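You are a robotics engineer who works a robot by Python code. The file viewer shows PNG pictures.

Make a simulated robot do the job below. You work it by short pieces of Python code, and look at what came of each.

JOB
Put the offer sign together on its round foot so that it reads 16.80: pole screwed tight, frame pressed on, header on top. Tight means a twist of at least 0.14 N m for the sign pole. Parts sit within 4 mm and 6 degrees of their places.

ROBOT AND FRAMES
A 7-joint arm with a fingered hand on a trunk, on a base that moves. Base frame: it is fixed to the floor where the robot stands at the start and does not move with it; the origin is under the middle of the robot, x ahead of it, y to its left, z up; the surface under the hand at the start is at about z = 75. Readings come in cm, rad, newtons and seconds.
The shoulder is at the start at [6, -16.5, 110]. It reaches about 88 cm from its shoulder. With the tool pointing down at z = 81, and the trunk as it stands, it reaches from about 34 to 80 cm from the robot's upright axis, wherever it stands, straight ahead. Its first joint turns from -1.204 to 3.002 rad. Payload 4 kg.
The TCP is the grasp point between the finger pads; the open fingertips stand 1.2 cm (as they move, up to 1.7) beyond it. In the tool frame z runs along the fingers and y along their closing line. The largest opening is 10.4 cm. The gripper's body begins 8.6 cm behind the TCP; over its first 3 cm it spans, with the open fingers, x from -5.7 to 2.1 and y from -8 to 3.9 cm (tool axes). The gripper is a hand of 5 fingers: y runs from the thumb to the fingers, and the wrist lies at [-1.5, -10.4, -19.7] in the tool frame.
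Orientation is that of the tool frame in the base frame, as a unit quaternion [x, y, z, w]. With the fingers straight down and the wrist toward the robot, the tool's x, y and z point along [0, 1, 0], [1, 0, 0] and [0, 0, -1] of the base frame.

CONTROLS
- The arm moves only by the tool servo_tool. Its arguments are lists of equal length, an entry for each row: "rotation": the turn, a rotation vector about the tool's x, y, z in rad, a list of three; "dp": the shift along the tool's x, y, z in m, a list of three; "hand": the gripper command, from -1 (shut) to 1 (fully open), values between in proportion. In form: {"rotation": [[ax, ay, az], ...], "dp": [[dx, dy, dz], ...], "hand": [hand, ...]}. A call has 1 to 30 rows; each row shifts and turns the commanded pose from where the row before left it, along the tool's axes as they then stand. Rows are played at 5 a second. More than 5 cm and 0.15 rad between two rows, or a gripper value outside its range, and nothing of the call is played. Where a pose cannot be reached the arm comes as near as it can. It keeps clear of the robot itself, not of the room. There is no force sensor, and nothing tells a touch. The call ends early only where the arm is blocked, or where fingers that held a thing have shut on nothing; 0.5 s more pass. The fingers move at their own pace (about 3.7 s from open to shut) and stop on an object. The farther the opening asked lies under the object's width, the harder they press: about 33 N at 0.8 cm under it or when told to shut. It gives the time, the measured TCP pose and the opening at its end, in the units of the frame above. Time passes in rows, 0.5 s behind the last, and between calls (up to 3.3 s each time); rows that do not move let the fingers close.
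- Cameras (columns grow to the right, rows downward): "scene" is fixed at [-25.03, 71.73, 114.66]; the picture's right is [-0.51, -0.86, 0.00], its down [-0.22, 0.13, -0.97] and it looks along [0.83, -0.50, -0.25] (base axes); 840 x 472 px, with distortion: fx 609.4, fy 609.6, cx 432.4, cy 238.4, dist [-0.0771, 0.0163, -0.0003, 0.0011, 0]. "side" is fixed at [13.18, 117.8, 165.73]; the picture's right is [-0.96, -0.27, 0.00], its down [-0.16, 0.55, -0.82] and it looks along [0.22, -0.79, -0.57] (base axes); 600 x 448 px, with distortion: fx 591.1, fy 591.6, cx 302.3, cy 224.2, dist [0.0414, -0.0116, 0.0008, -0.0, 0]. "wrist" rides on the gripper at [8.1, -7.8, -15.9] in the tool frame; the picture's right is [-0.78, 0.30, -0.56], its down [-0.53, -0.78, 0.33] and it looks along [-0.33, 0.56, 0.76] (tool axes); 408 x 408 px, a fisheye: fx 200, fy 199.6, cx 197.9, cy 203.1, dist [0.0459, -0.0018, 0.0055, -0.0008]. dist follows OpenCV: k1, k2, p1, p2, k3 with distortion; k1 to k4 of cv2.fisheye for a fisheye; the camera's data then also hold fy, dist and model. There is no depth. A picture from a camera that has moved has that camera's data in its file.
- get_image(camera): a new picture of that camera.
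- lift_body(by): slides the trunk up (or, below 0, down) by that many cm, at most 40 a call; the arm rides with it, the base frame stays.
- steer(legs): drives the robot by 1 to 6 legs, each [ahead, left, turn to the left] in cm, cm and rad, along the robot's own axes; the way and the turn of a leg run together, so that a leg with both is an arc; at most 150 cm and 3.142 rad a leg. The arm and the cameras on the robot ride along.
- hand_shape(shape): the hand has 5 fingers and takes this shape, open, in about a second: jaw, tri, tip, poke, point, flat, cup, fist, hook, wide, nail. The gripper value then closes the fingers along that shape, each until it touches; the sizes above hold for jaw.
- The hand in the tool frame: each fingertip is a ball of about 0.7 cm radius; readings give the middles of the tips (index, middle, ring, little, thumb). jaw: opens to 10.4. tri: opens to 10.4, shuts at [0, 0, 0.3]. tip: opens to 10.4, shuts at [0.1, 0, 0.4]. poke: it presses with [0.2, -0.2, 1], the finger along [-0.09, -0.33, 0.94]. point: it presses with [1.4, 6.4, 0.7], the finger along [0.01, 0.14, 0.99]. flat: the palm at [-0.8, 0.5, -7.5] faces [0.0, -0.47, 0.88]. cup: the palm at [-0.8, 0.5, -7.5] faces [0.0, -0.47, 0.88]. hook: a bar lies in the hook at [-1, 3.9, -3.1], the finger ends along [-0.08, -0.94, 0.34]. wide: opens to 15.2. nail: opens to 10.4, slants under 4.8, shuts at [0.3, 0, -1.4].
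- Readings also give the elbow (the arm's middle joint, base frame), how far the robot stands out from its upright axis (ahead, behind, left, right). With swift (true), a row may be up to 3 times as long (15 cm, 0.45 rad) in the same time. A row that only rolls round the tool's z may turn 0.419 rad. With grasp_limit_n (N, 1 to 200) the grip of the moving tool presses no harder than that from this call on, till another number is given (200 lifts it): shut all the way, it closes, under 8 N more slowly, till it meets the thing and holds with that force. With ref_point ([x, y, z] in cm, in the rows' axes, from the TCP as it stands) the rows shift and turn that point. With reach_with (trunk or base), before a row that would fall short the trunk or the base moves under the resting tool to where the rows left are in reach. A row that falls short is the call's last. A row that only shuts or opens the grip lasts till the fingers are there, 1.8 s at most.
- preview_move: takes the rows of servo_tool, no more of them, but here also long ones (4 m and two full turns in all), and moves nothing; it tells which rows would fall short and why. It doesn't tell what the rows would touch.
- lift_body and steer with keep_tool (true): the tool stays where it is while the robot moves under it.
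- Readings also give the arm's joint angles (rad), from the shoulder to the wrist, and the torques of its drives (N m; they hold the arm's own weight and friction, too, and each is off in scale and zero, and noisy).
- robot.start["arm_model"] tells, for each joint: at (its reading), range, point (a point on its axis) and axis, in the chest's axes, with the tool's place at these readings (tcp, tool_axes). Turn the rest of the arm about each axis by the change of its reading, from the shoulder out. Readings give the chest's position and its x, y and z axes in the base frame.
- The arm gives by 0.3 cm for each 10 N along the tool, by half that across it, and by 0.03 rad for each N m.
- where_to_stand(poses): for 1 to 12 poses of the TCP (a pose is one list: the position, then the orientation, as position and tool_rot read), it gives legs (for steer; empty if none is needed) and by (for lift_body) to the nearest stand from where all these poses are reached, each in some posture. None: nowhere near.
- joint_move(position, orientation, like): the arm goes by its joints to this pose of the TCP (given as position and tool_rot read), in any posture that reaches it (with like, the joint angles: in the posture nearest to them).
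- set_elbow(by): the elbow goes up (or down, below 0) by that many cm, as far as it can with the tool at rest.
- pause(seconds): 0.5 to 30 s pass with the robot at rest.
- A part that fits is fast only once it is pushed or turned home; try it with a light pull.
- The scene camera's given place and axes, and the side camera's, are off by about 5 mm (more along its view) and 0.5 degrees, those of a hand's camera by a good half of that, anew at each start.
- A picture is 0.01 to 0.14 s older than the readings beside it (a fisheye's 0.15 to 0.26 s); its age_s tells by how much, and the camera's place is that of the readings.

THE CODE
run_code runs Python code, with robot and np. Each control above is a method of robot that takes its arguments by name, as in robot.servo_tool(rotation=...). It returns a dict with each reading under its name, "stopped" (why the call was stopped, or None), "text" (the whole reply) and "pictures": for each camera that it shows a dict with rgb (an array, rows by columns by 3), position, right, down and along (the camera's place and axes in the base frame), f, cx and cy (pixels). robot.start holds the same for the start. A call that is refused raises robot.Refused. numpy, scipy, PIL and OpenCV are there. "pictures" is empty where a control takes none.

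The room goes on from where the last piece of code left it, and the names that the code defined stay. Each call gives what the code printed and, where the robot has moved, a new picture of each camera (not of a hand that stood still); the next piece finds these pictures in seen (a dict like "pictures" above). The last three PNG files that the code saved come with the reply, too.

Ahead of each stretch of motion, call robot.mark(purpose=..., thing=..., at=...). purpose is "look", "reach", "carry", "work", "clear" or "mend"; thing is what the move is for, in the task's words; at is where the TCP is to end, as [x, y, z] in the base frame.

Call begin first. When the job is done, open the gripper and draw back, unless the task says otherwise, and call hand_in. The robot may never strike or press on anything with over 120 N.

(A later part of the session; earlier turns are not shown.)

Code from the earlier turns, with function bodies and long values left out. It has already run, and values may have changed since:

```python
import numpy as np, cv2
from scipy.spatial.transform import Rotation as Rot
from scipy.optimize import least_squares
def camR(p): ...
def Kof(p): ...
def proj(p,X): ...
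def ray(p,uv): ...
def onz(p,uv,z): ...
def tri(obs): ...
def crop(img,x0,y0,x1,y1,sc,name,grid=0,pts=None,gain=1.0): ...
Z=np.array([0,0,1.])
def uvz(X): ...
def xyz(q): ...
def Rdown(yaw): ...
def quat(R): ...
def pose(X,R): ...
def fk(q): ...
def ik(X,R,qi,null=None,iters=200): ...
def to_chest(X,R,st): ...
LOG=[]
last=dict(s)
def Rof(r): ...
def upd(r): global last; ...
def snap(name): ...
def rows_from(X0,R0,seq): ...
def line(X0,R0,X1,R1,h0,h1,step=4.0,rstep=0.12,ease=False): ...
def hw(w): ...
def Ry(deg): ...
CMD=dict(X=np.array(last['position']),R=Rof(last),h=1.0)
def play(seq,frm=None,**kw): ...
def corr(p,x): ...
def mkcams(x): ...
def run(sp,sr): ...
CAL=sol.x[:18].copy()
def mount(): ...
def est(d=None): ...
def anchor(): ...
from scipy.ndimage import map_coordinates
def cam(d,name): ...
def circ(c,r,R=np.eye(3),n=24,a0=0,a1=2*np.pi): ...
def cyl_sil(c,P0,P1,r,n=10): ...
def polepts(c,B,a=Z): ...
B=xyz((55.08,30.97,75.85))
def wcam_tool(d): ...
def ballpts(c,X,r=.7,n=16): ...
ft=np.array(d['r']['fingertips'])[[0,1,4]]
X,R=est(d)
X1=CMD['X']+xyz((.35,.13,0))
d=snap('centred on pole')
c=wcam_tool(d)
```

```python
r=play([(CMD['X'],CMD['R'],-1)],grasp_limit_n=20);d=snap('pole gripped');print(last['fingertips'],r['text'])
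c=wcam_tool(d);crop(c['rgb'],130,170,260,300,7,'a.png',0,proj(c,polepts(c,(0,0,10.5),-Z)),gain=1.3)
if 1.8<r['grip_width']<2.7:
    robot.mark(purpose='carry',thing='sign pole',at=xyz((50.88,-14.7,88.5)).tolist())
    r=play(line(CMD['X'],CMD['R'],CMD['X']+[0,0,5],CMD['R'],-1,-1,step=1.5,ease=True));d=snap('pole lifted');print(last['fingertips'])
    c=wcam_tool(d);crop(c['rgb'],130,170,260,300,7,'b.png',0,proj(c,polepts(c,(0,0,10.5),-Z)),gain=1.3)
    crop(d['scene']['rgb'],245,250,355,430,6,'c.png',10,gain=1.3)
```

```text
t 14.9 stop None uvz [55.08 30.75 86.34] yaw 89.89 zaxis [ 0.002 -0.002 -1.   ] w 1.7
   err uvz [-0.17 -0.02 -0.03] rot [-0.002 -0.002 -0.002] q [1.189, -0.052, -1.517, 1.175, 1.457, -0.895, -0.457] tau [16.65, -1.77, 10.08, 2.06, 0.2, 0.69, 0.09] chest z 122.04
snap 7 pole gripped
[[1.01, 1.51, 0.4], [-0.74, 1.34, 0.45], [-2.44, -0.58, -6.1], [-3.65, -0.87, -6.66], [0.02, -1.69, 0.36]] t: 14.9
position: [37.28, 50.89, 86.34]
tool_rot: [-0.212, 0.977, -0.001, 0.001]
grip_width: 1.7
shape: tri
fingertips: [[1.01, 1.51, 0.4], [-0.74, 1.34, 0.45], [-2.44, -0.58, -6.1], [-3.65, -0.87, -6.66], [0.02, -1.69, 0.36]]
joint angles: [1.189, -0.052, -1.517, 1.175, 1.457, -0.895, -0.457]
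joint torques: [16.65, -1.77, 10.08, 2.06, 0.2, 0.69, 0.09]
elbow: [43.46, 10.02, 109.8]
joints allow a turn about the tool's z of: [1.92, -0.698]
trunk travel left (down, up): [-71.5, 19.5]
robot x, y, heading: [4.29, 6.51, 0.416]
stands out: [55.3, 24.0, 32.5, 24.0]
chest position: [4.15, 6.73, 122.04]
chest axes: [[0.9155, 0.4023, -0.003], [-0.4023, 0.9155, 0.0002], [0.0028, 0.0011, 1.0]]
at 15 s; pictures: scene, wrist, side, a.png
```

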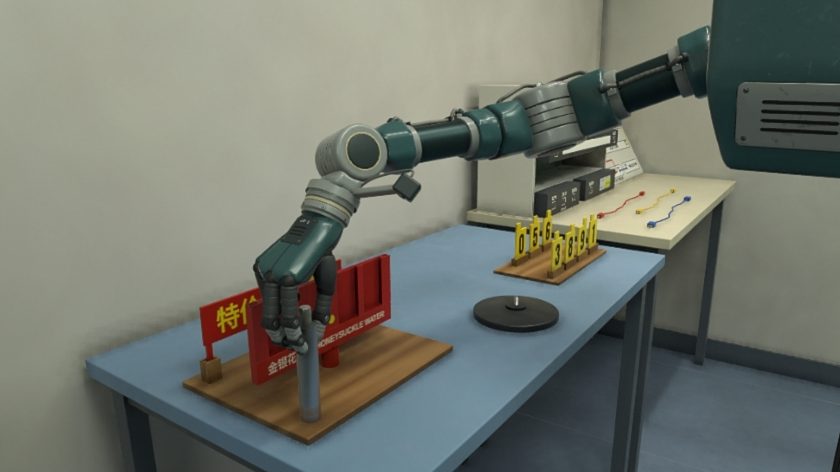

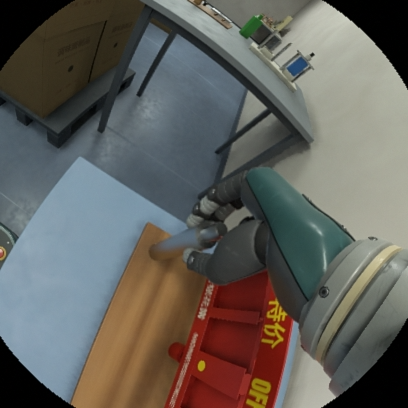

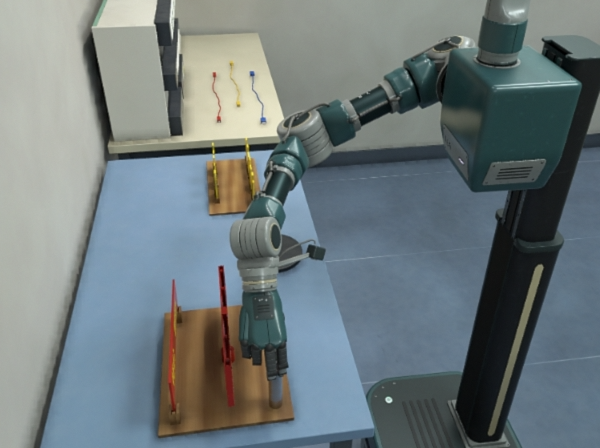

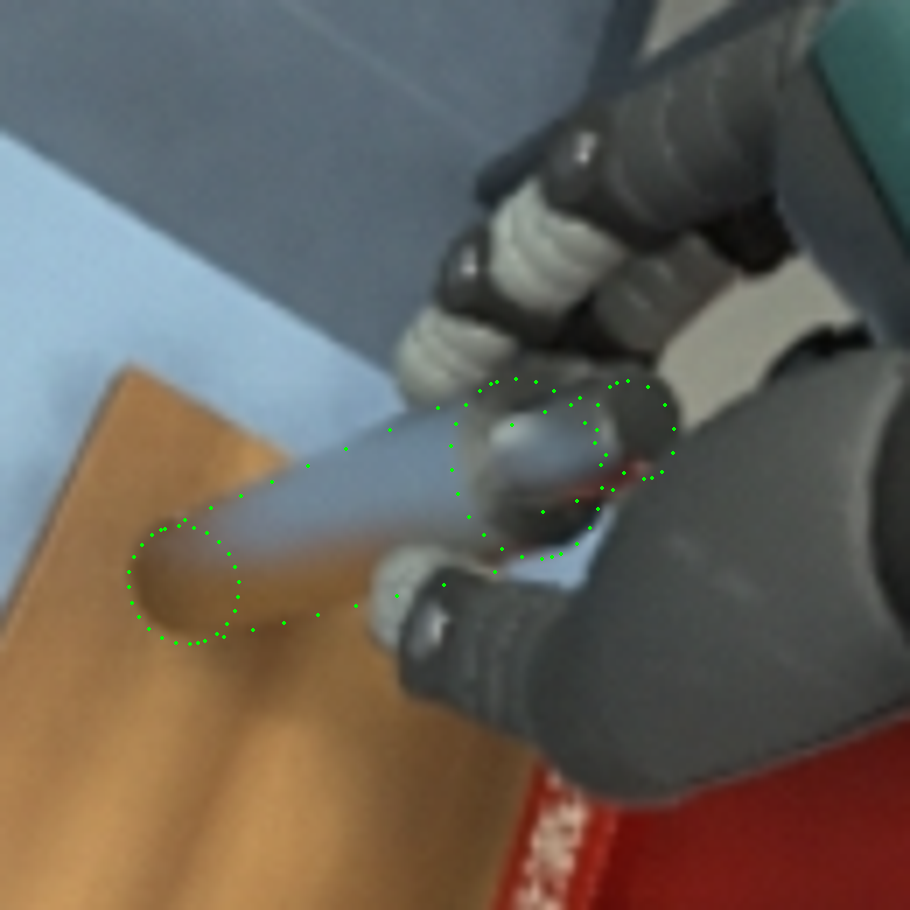

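```python
robot.mark(purpose='carry',thing='sign pole',at=xyz((50.88,-14.7,88.5)).tolist())
CMD['X']=xyz((55.05,30.82,86.35))
s1=line(CMD['X'],CMD['R'],CMD['X']+[0,0,4.5],CMD['R'],-1,-1,step=1.5,ease=True)
s2=line(s1[-1][0],s1[-1][1],xyz((51.0,-14.7,90.1)),Ry(165),-1,-1,step=4.6,rstep=.14,ease=True)
pv=robot.preview_move(**rows_from(CMD['X'],CMD['R'],s1+s2));print(len(s1+s2),pv['text'])
if 'every row is in reach' in pv['text']:
    r=play(s1+s2);d=snap('pole over stud');print(r['text'])
    c=wcam_tool(d);crop(c['rgb'],100,170,260,310,7,'a.png',0,proj(c,polepts(c,(0,0,10.5),-Z)),gain=1.3)
    crop(d['scene']['rgb'],465,180,565,335,7,'b.png',10,gain=1.3)
    crop(d['side']['rgb'],235,175,305,275,10,'c.png',10,gain=1.3)
```

```text
20 every row is in reach
fingertips at the last pose, as now bent (base frame): [[51.3, 6.7, 89.7], [51.1, 8.5, 89.7], [52.8, 10.5, 96.2], [52.7, 11.7, 96.8], [54.2, 8.3, 89.8]]
t 19.6 stop None uvz [ 51.13 -14.68  90.2 ] yaw 165.06 zaxis [-0.002 -0.001 -1.   ] w 1.65
   err uvz [0.13 0.02 0.1 ] rot [-0.001  0.002  0.001] q [1.223, 0.775, -1.405, 1.506, 1.866, -1.84, -2.124] tau [15.32, 1.6, 10.67, 0.19, 0.54, -0.47, 0.1] chest z 122.04
snap 8 pole over stud
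t: 19.6
position: [52.6, 7.94, 90.2]
tool_rot: [0.764, -0.645, 0.0, 0.001]
grip_width: 1.65
shape: tri
fingertips: [[0.97, 1.63, 0.46], [-0.93, 1.39, 0.32], [-2.48, -0.4, -6.56], [-3.72, -0.49, -6.99], [-0.02, -1.59, 0.31]]
joint angles: [1.223, 0.775, -1.405, 1.506, 1.866, -1.84, -2.124]
joint torques: [15.32, 1.6, 10.67, 0.19, 0.54, -0.47, 0.1]
elbow: [46.68, -16.65, 113.55]
joints allow a turn about the tool's z of: [4.712, -1.222]
trunk travel left (down, up): [-71.5, 19.5]
robot x, y, heading: [4.29, 6.51, 0.416]
stands out: [62.1, 24.0, 24.0, 46.4]
chest position: [4.16, 6.43, 122.04]
chest axes: [[0.9155, 0.4023, -0.0029], [-0.4023, 0.9155, 0.0028], [0.0038, -0.0014, 1.0]]
at 20 s; pictures: scene, wrist, side, a.png, b.png, c.png
```

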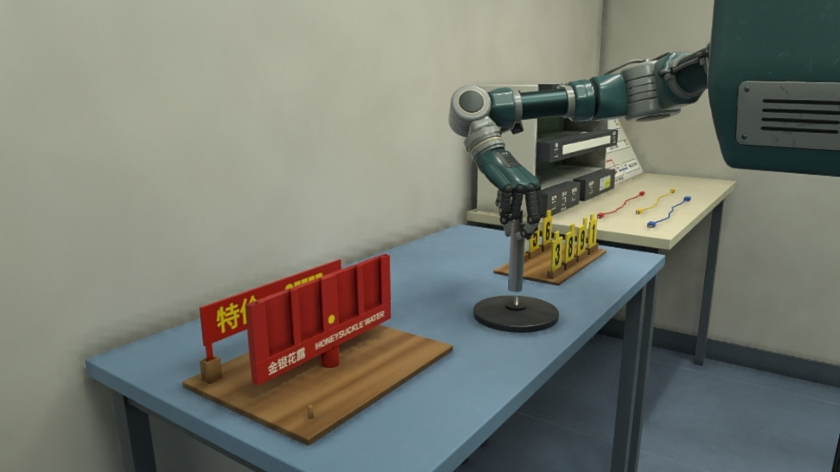

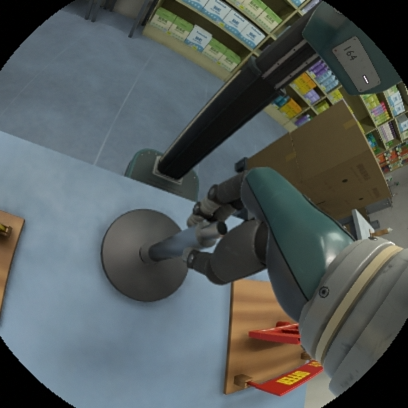

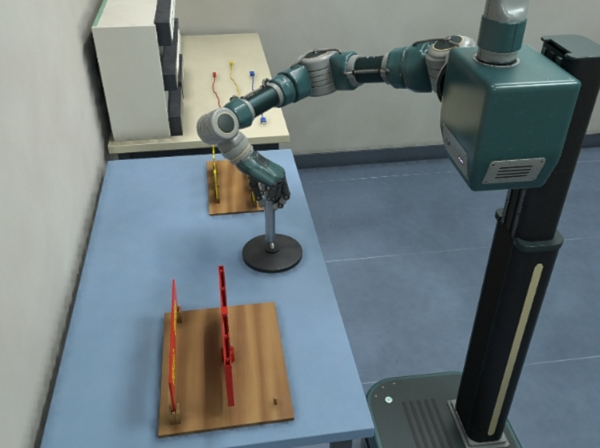

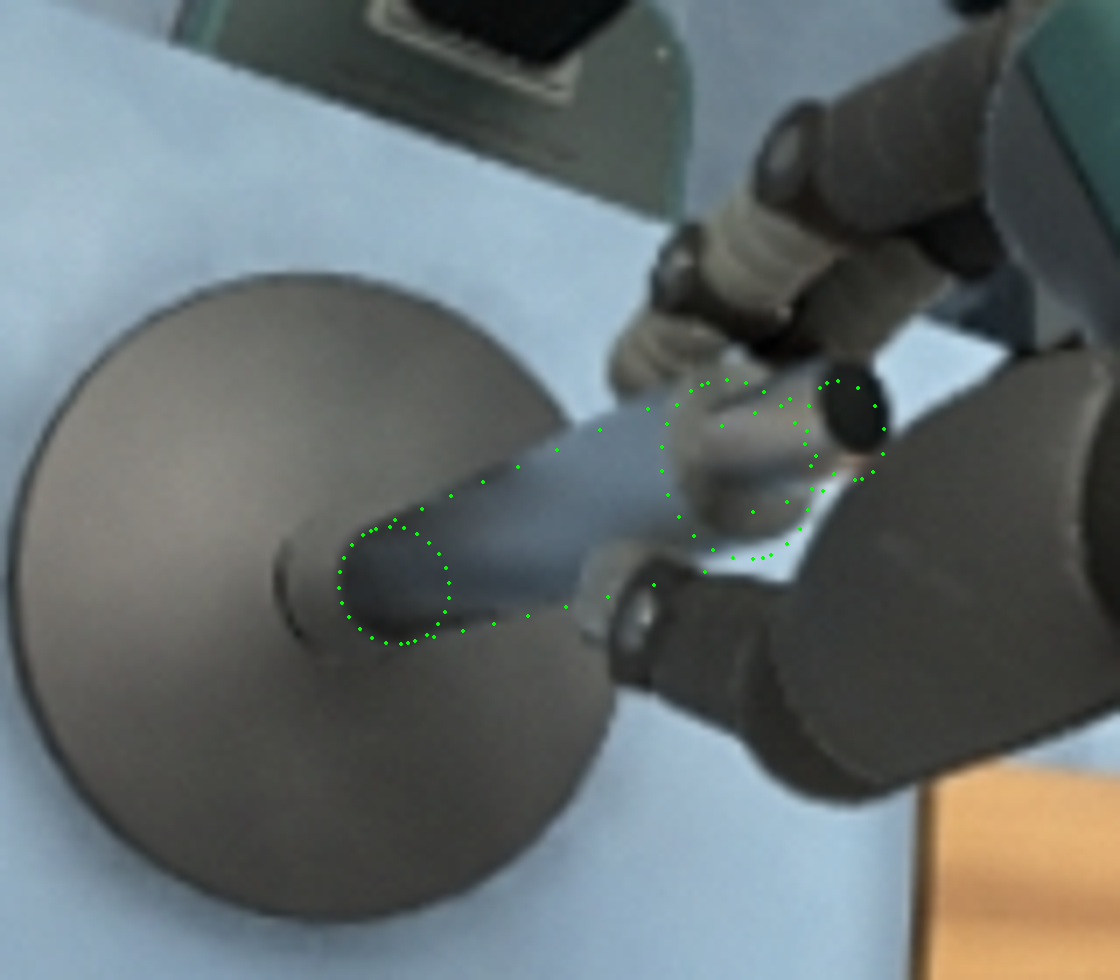

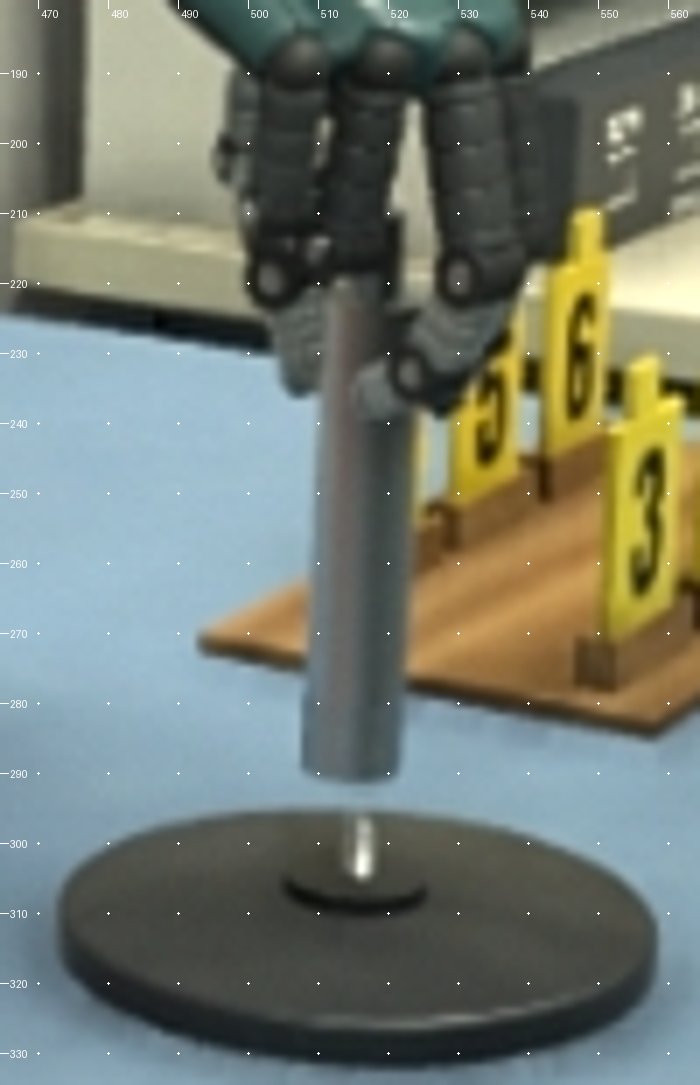

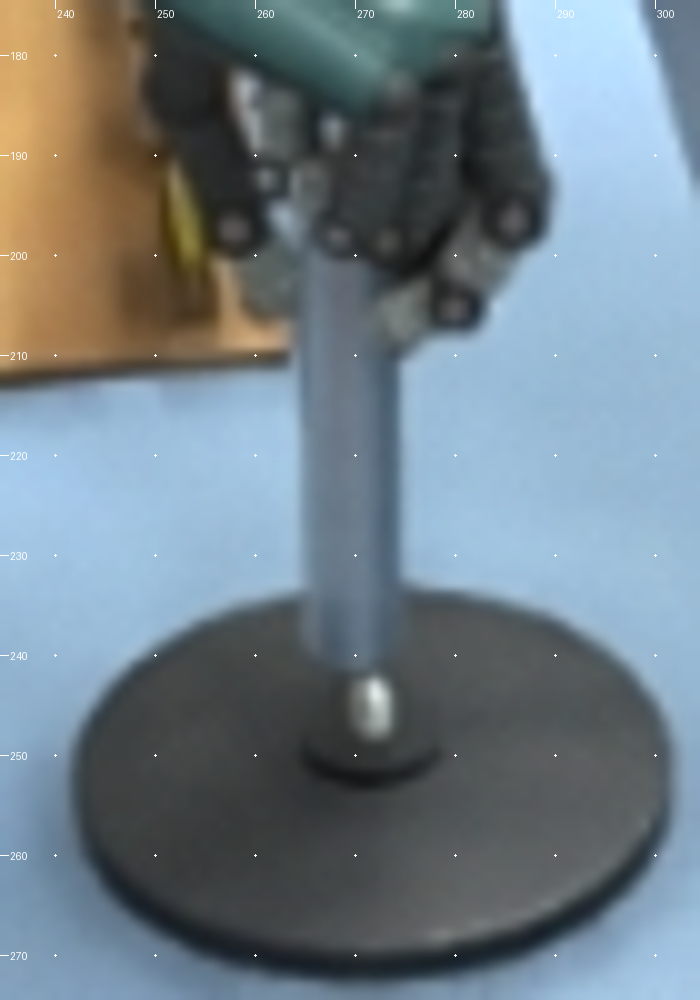

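```python
def fproj(p,X):
    if '_R' not in p or p.get('_id') is not p['right']: p['_R']=camR(p);p['_id']=p['right']
    Xc=(X-p['position'])@p['_R'];k=p['dist']
    if p['model']=='fisheye':
        r=np.maximum(np.hypot(Xc[:,0],Xc[:,1]),1e-9); th=np.arctan2(r,Xc[:,2])
        td=th*(1+k[0]*th**2+k[1]*th**4+k[2]*th**6+k[3]*th**8);a=td*Xc[:,0]/r;b=td*Xc[:,1]/r
    else:
        x=Xc[:,0]/Xc[:,2];y=Xc[:,1]/Xc[:,2];r2=x*x+y*y;g=1+k[0]*r2+k[1]*r2**2+k[4]*r2**3
        a=x*g+2*k[2]*x*y+k[3]*(r2+2*x*x);b=y*g+k[2]*(r2+2*y*y)+2*k[3]*x*y
    return np.stack([p['f']*a+p['cx'],p['fy']*b+p['cy']],1)
def seg(A,B,n=10,t0=.06,t1=.94):
    A=np.array(A,float);B=np.array(B,float);t=np.linspace(t0,t1,n)[:,None]
    return A+(B-A)*t,np.tile((B-A)/np.linalg.norm(B-A),(n,1))
def arc(c,r,a0,a1,n,R=np.eye(3)):
    a=np.linspace(a0,a1,n)
    return np.array(c)+r*np.stack([np.cos(a),np.sin(a),0*a],1)@R.T,np.stack([-np.sin(a),np.cos(a),0*a],1)@R.T
def azim(c,X): w=c['position']-X;return np.arctan2(w[1],w[0])
HM=np.zeros((408,408),np.uint8)
cv2.fillPoly(HM,[np.array([(184,215),(192,195),(205,180),(222,170),(250,162),(275,165),(305,188),(358,232),(408,238),(408,408),(325,408),(324,380),(297,340),(296,324),(272,305),(260,277),(222,298),(200,306),(180,311),(163,308),(165,285),(176,262),(184,246),(192,240)])],1)
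cv2.fillPoly(HM,[np.array([(205,408),(225,390),(290,390),(310,408)])],1)
yy,xx=np.mgrid[:408,:408];HM[np.hypot(xx-198,yy-203)>232]=1
def findedge(c,uv,nrm,w,thr):
    ts=np.arange(-w-1,w+1.01,.25);Pp=uv[:,None,:]+nrm[:,None,:]*ts[None,:,None]
    img=c['rgb'].astype(float)
    prof=np.stack([map_coordinates(img[...,k],[Pp[...,1],Pp[...,0]],order=1,mode='nearest') for k in range(3)],-1)
    g=np.linalg.norm(prof[:,6:]-prof[:,:-6],axis=-1)/1.5;tg_=ts[3:-3]
    from scipy.ndimage import gaussian_filter1d
    g=gaussian_filter1d(g,1.2,axis=1,mode='nearest')
    i=g.argmax(1);ok=(i>0)&(i<len(tg_)-1);i=np.clip(i,1,len(tg_)-2);n=np.arange(len(uv))
    a,b,cc=g[n,i-1],g[n,i],g[n,i+1];off=tg_[i]+.25*.5*(a-cc)/np.minimum(a-2*b+cc,-1e-9)
    H,W=img.shape[:2];ok&=(b>thr)&(uv[:,0]>3)&(uv[:,0]<W-4)&(uv[:,1]>3)&(uv[:,1]<H-4)
    return uv+nrm*np.clip(off,-w-1,w+1)[:,None],ok
def edgefit(model,x0,sig,ws=(3,2,1.5),thr=4,spx=.4,xinit=None,quiet=False):
    x0=np.array(x0,float);sig=np.array(sig,float);x=x0.copy() if xinit is None else np.array(xinit,float)
    for w in ws:
        T=[]
        for it in model(x):
            c,(Pp,Tt)=it[0],it[1];o=it[2] if len(it)>2 else {}
            uv=fproj(c,Pp);t=fproj(c,Pp+Tt*.02)-uv;t/=np.linalg.norm(t,axis=1)[:,None]+1e-12;nrm=np.stack([-t[:,1],t[:,0]],1)
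            e,ok=findedge(c,uv,nrm,min(w,o.get('w',9)),o.get('thr',thr))
            if c['model']=='fisheye' and not o.get('nomask'):
                q=np.clip(uv.round().astype(int),0,407);ok&=HM[q[:,1],q[:,0]]==0
            T.append((e,nrm,ok*o.get('wt',1.)))
        def res(z):
            xx_=x0+z*sig
            return np.concatenate([z]+[((fproj(it[0],it[1][0])-e)*n).sum(1)*ok/spx for it,(e,n,ok) in zip(model(xx_),T)])
        n0=len(x0)
        def loss(z):
            o=np.array([np.log1p(z),1/(1+z),-1/(1+z)**2]);o[:,:n0]=np.array([z[:n0],np.ones(n0),np.zeros(n0)]);o[2]=0;return o
        so=least_squares(res,(x-x0)/sig,loss=loss,f_scale=1.5,max_nfev=25);x=x0+so.x*sig
    sd=np.sqrt(np.diag(np.linalg.inv(so.jac.T@so.jac)))*sig
    f=so.fun[n0:];okall=np.concatenate([t[2] for t in T])>0
    if not quiet: print('edges',okall.sum(),'/',len(okall),'median px',round(np.median(np.abs(f[okall]))*spx,3))
    edgefit.T=T
    return x,sd
def show(model,x,rgb,box,sc,name,gain=1.3):
    Pp=[fproj(it[0],it[1][0]) for it in model(x) if it[0]['rgb'] is rgb]
    crop(rgb,*box,sc,name,0,np.vstack(Pp),gain)
def foot_edges(c,F,rf,th=1.2,full=True):
    a=azim(c,F);o=[(c,arc(F,rf,a+1.7,a+2*np.pi-1.7,24)),(c,arc(F-[0,0,th],rf,a-1.0,a+1.0,16))]
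    return o
def pole_edges(c,B,a,rp=1.2,top=False,zmax=8.5,z0=.4):
    o=[(c,(S,np.tile(a,(len(S),1))),dict(thr=2.5)) for S in cyl_sil(c,B+z0*a,B+zmax*a,rp,16)]
    az=azim(c,B);o.append((c,arc(B,rp,az-1.1,az+1.1,8),dict(thr=2.5)))
    if top: o.append((c,arc(B+14.25*a,.6,0,6,14),dict(nomask=True)))
    return o
d=LOG[8];cs,cd,cw=cam(d,'scene'),cam(d,'side'),cam(d,'wrist');cs0,cd0=cam(LOG[0],'scene'),cam(LOG[0],'side')
def m(x):
    F=xyz(x[0:3]);B=xyz(x[5:8]);a=xyz((x[8],x[9],1));w=corr(cw,x[11:17]);o=[]
    for c in (cs0,cd0,w): o+=foot_edges(c,F,x[3],x[4])
    for c in (cs,cd,w): o+=pole_edges(c,B,a,x[10],top=c is w)
    return o
x,sd=edgefit(m,[50.88,-14.7,76.4,7,1.3,51.15,-14.68,79.7,0,0,1.2]+[0]*6,[.5,.5,.5,.3,.3,.5,.5,.5,.03,.03,.05]+[.15]*3+[.003]*3)
print(x,sd,sep='\n')
show(m,x,d['wrist']['rgb'],(95,195,240,310),7,'a.png');show(m,x,cs0['rgb'],(465,280,565,335),9,'b.png');show(m,x,d['side']['rgb'],(235,195,305,275),10,'c.png')
```

```text
edges 225 / 254 median px 0.128
[ 50.887 -14.717  75.904   7.442   1.062  51.257 -14.874  79.588  -0.016  -0.      1.223  -0.234   0.194   0.182  -0.004  -0.001  -0.002]
[0.021 0.04  0.029 0.025 0.042 0.018 0.037 0.029 0.003 0.004 0.008 0.073 0.057 0.087 0.002 0.003 0.003]
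at 20 s; pictures: a.png, b.png, c.png
```

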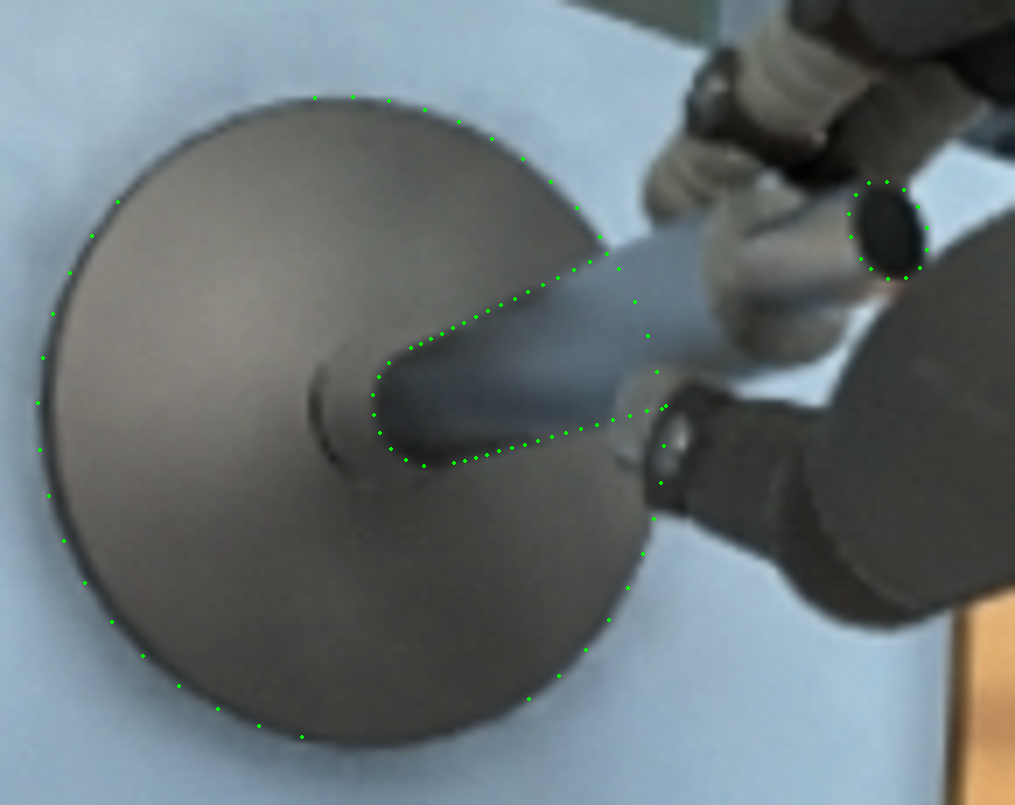

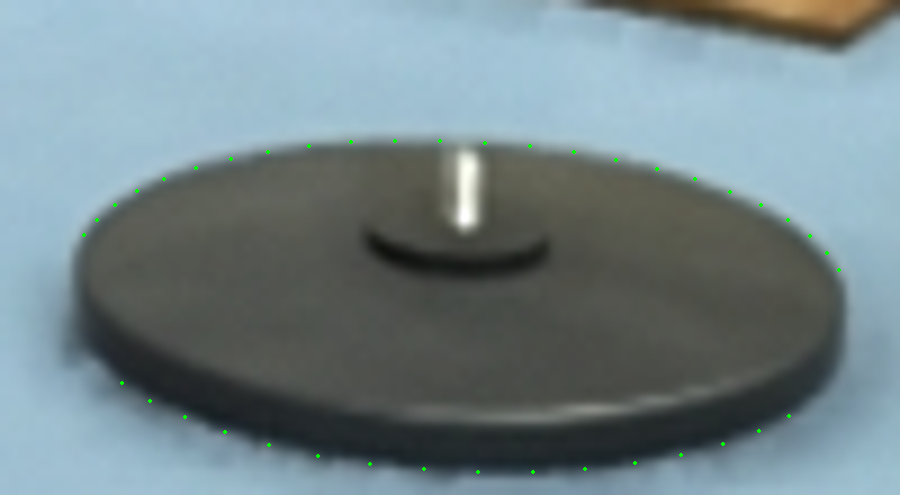

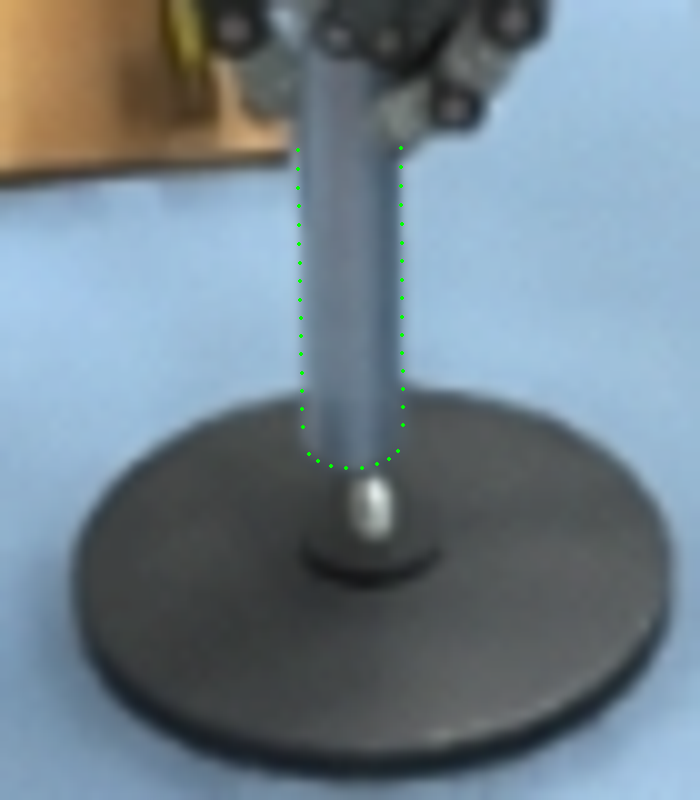

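```python
def tool_from_cam(w,d):
    ct=wcam_tool(d);R=camR(w)@camR(ct).T
    return w['position']-R@ct['position'],R
FOOT=x[:5].copy()
Xt,Rt=tool_from_cam(corr(cw,x[11:17]),d);B=xyz(x[5:8]);a=xyz((x[8],x[9],1));a/=np.linalg.norm(a)
print('tool',uvz(Xt),'pole in tool',Rt.T@(B-Xt),Rt.T@a)
CMD.update(X=Xt,R=Rt)
Q=Rot.from_rotvec(np.cross(a,Z)).as_matrix()
Bt=xyz((FOOT[0],FOOT[1],78.6))
r=play(line(Xt,Rt,Bt+Q@(Xt-B),Q@Rt,-1,-1,step=.4));d=snap('pole at stud')
def fitpole(d,z,zmax=8.5,top=True):
    cs,cd,cw=cam(d,'scene'),cam(d,'side'),cam(d,'wrist')
    def m(x):
        F=xyz(x[0:3]);B=xyz(x[3:6]);a=xyz((x[6],x[7],1));w=corr(cw,x[8:14]);o=[]
        for c in (cs,cd,w): o+=foot_edges(c,F,FOOT[3],FOOT[4])+pole_edges(c,B,a,1.22,top=top and c is w,zmax=zmax)
        return o
    x,sd=edgefit(m,list(FOOT[:3])+[FOOT[0],FOOT[1],z,0,0]+[0]*6,[.3,.3,.03,.3,.3,.5,.03,.03]+[.2]*3+[.003]*3,quiet=True)
    Xt,Rt=tool_from_cam(corr(cw,x[8:14]),d)
    print('foot',x[:3],'pole',x[3:8],'tool',uvz(Xt),'pole in tool',Rt.T@(xyz(x[3:6])-Xt),Rt.T@xyz((x[6],x[7],1)))
    show(m,x,d['wrist']['rgb'],(95,195,240,310),6,'a.png');show(m,x,d['scene']['rgb'],(465,210,565,335),7,'b.png');show(m,x,d['side']['rgb'],(235,195,305,275),8,'c.png')
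    return x,Xt,Rt
x,Xt,Rt=fitpole(d,78.6)
```

```text
tool [ 51.276 -14.81   89.925] pole in tool [ 0.072  0.024 10.337] [ 0.004  0.013 -1.   ]
t 20.8 stop None uvz [ 50.93 -14.61  88.95] yaw 165.05 zaxis [-0.016  0.001 -1.   ] w 1.63
   err uvz [-0.14  0.04  0.02] rot [ 0.002  0.002 -0.   ] q [1.203, 0.764, -1.41, 1.485, 1.859, -1.831, -2.138] tau [15.64, 2.28, 10.34, 1.07, 0.57, -0.38, 0.18] chest z 122.04
snap 9 pole at stud
foot [ 50.886 -14.714  75.909] pole [ 50.93  -14.684  78.395  -0.004  -0.006] tool [ 51.055 -14.643  88.686] pole in tool [ 0.073 -0.026 10.292] [ 0.006  0.016 -1.   ]
at 21 s; pictures: scene, wrist, side, a.png, b.png, c.png
```

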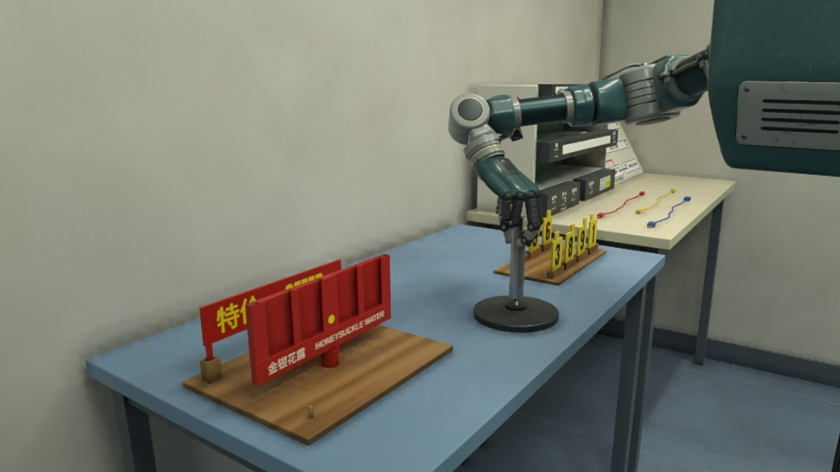

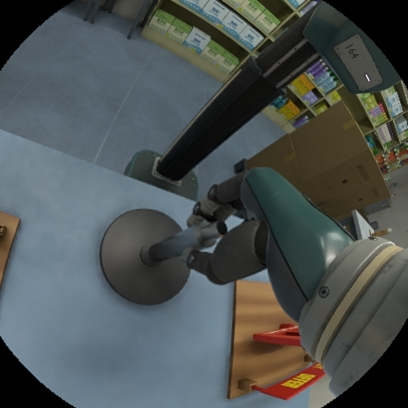

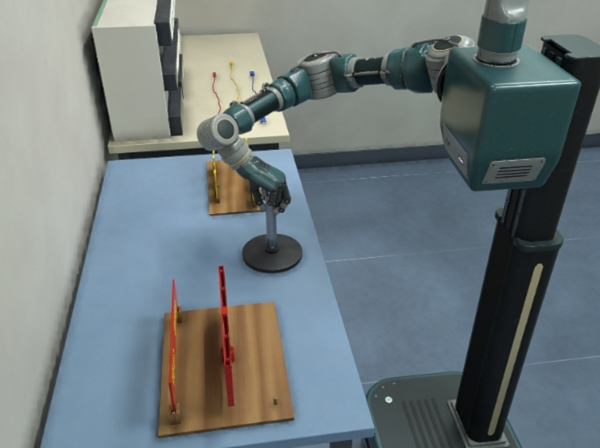

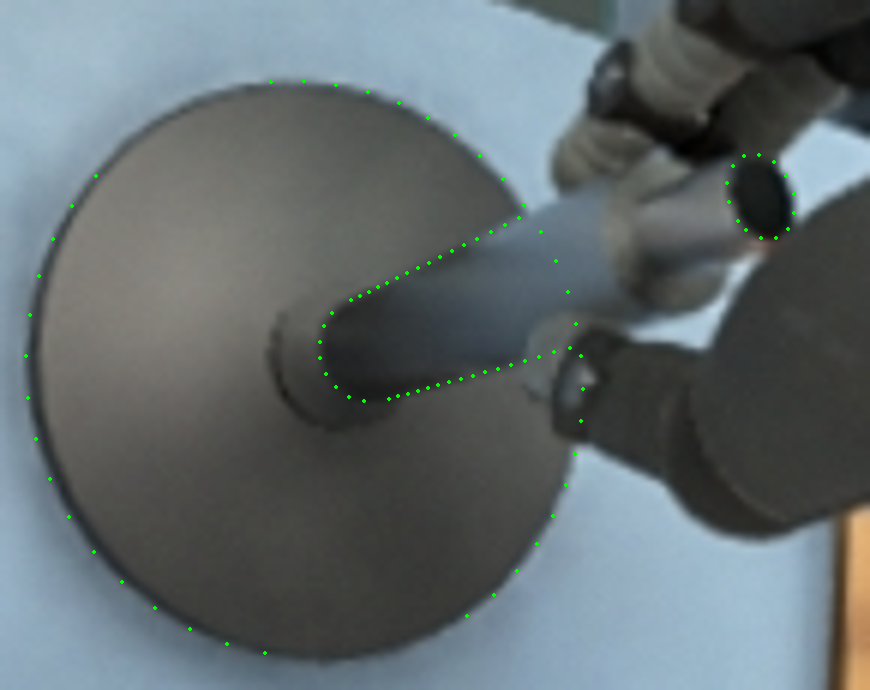

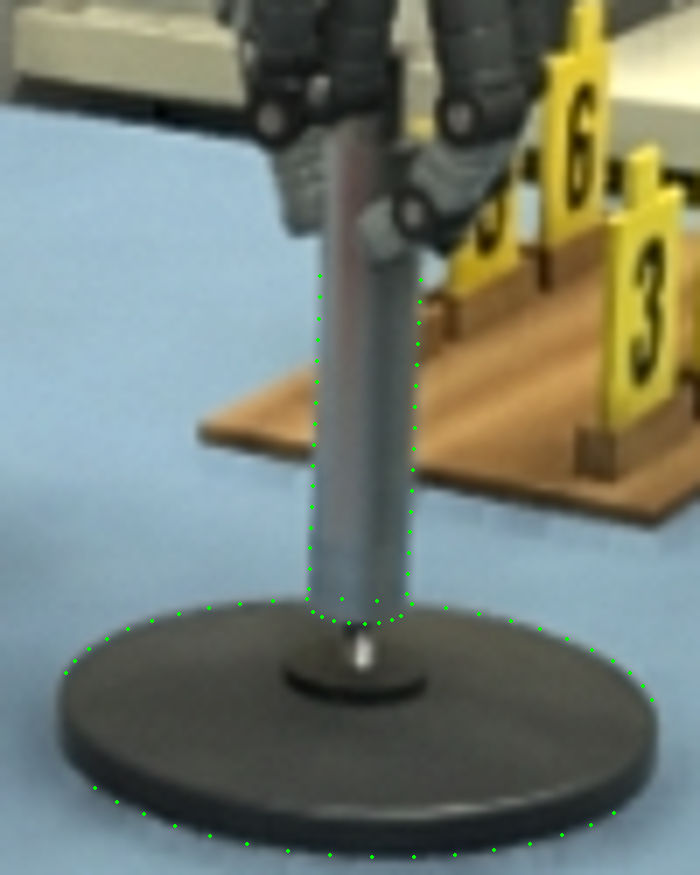

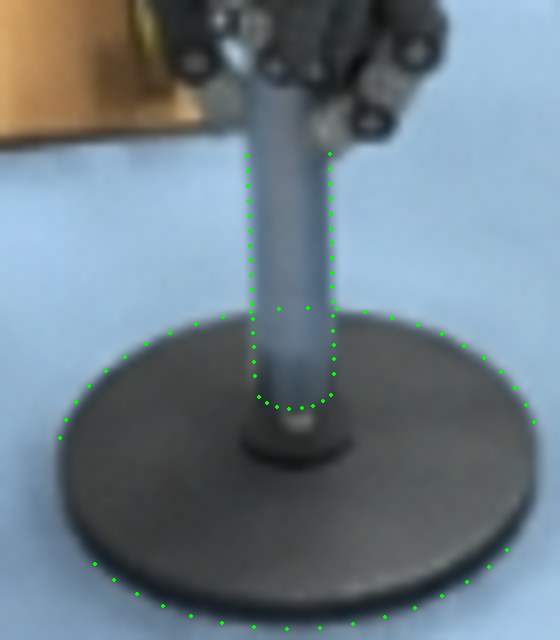

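```python
def wrench(r,r0):
    x_,R_,Pp,Aa=fk(np.array(r['joint angles']));C=np.array(r['chest axes']).T
    J=np.vstack([np.cross(Aa,x_-Pp).T/100,Aa.T]);wt=1/np.array([.5,.5,.4,.5,.08,.08,.04])
    f=np.linalg.lstsq(np.vstack([J.T*wt[:,None],np.diag([.02]*3+[2]*3)]),np.r_[(np.array(r['joint torques'])-r0['joint torques'])*wt,np.zeros(6)],rcond=None)[0]
    return np.r_[uvz(C@f[:3]),uvz(C@f[3:])].round(2)
rfree=last
CMD.update(X=Xt,R=Rt)
r=play(line(Xt,Rt,Xt+xyz((-.02,0,-.8)),Rt,-1,-1,step=.25));d=snap('pole on stud');print(wrench(r,rfree))
x,Xt,Rt=fitpole(d,77.7)
```

```text
t 21.9 stop None uvz [ 50.93 -14.65  88.27] yaw 165.05 zaxis [-0.016  0.001 -1.   ] w 1.63
   err uvz [-0.1  -0.01  0.38] rot [-0.002  0.003 -0.001] q [1.19, 0.759, -1.412, 1.477, 1.848, -1.822, -2.149] tau [15.22, 1.64, 10.12, 0.32, 0.53, -0.49, 0.08] chest z 122.04
snap 10 pole on stud
[ 1.85  0.21 -1.19 -0.06  0.49  0.2 ]
foot [ 50.895 -14.743  75.897] pole [ 50.903 -14.687  77.665  -0.003  -0.003] tool [ 51.04  -14.65   87.987] pole in tool [ 0.057 -0.026 10.323] [ 0.005  0.017 -1.   ]
at 22 s; pictures: scene, wrist, side, a.png, b.png, c.png
```

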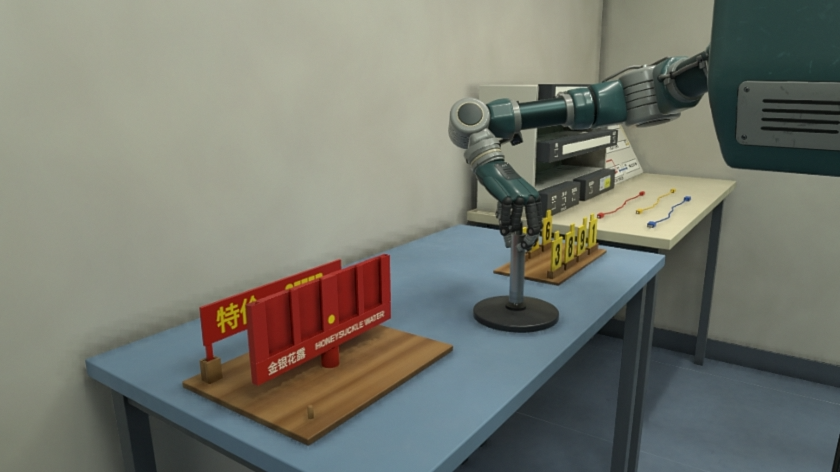

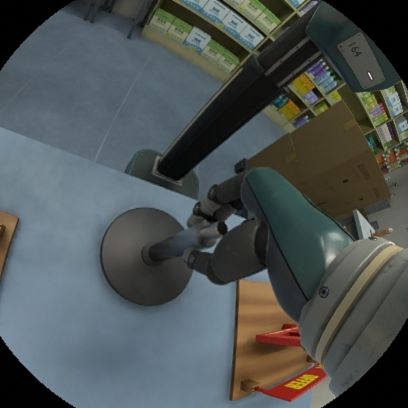

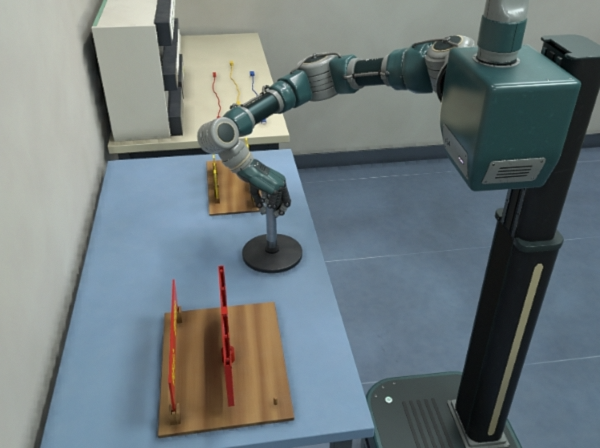

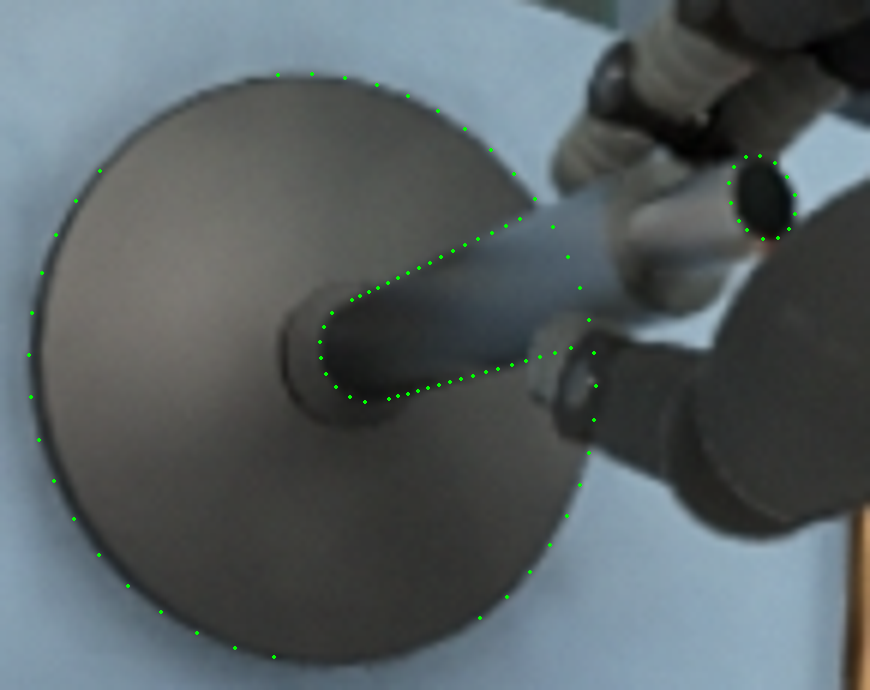

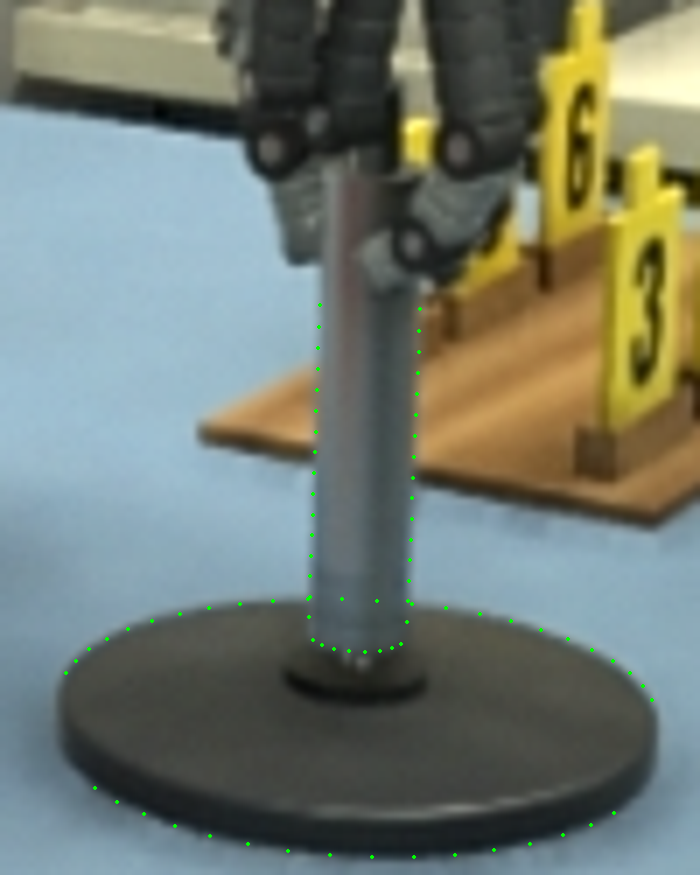

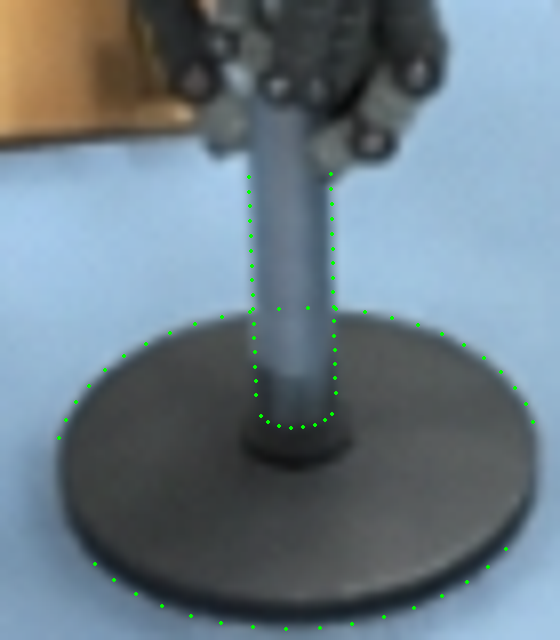

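```python
r=play(line(CMD['X'],CMD['R'],CMD['X']+xyz((0,0,-.45)),CMD['R'],-1,-1,step=.2));d=snap('pole on thread');print(wrench(r,rfree))
x,Xt,Rt=fitpole(d,77.3)
```

```text
t 22.8 stop None uvz [ 50.82 -14.67  88.14] yaw 165.05 zaxis [-0.016  0.001 -1.   ] w 1.63
   err uvz [-0.22 -0.02  0.7 ] rot [-0.002  0.003 -0.001] q [1.187, 0.757, -1.414, 1.475, 1.845, -1.819, -2.149] tau [14.4, 0.87, 9.63, 0.72, 0.65, 0.05, -0.03] chest z 122.04
snap 11 pole on thread
[ 1.47  2.02 -3.67  0.01  0.36  0.17]
foot [ 50.871 -14.712  75.914] pole [ 50.885 -14.681  77.451  -0.004   0.002] tool [ 51.006 -14.635  87.801] pole in tool [ 0.076 -0.034 10.351] [-0.     0.018 -1.   ]
at 23 s; pictures: scene, wrist, side, a.png, b.png, c.png
```

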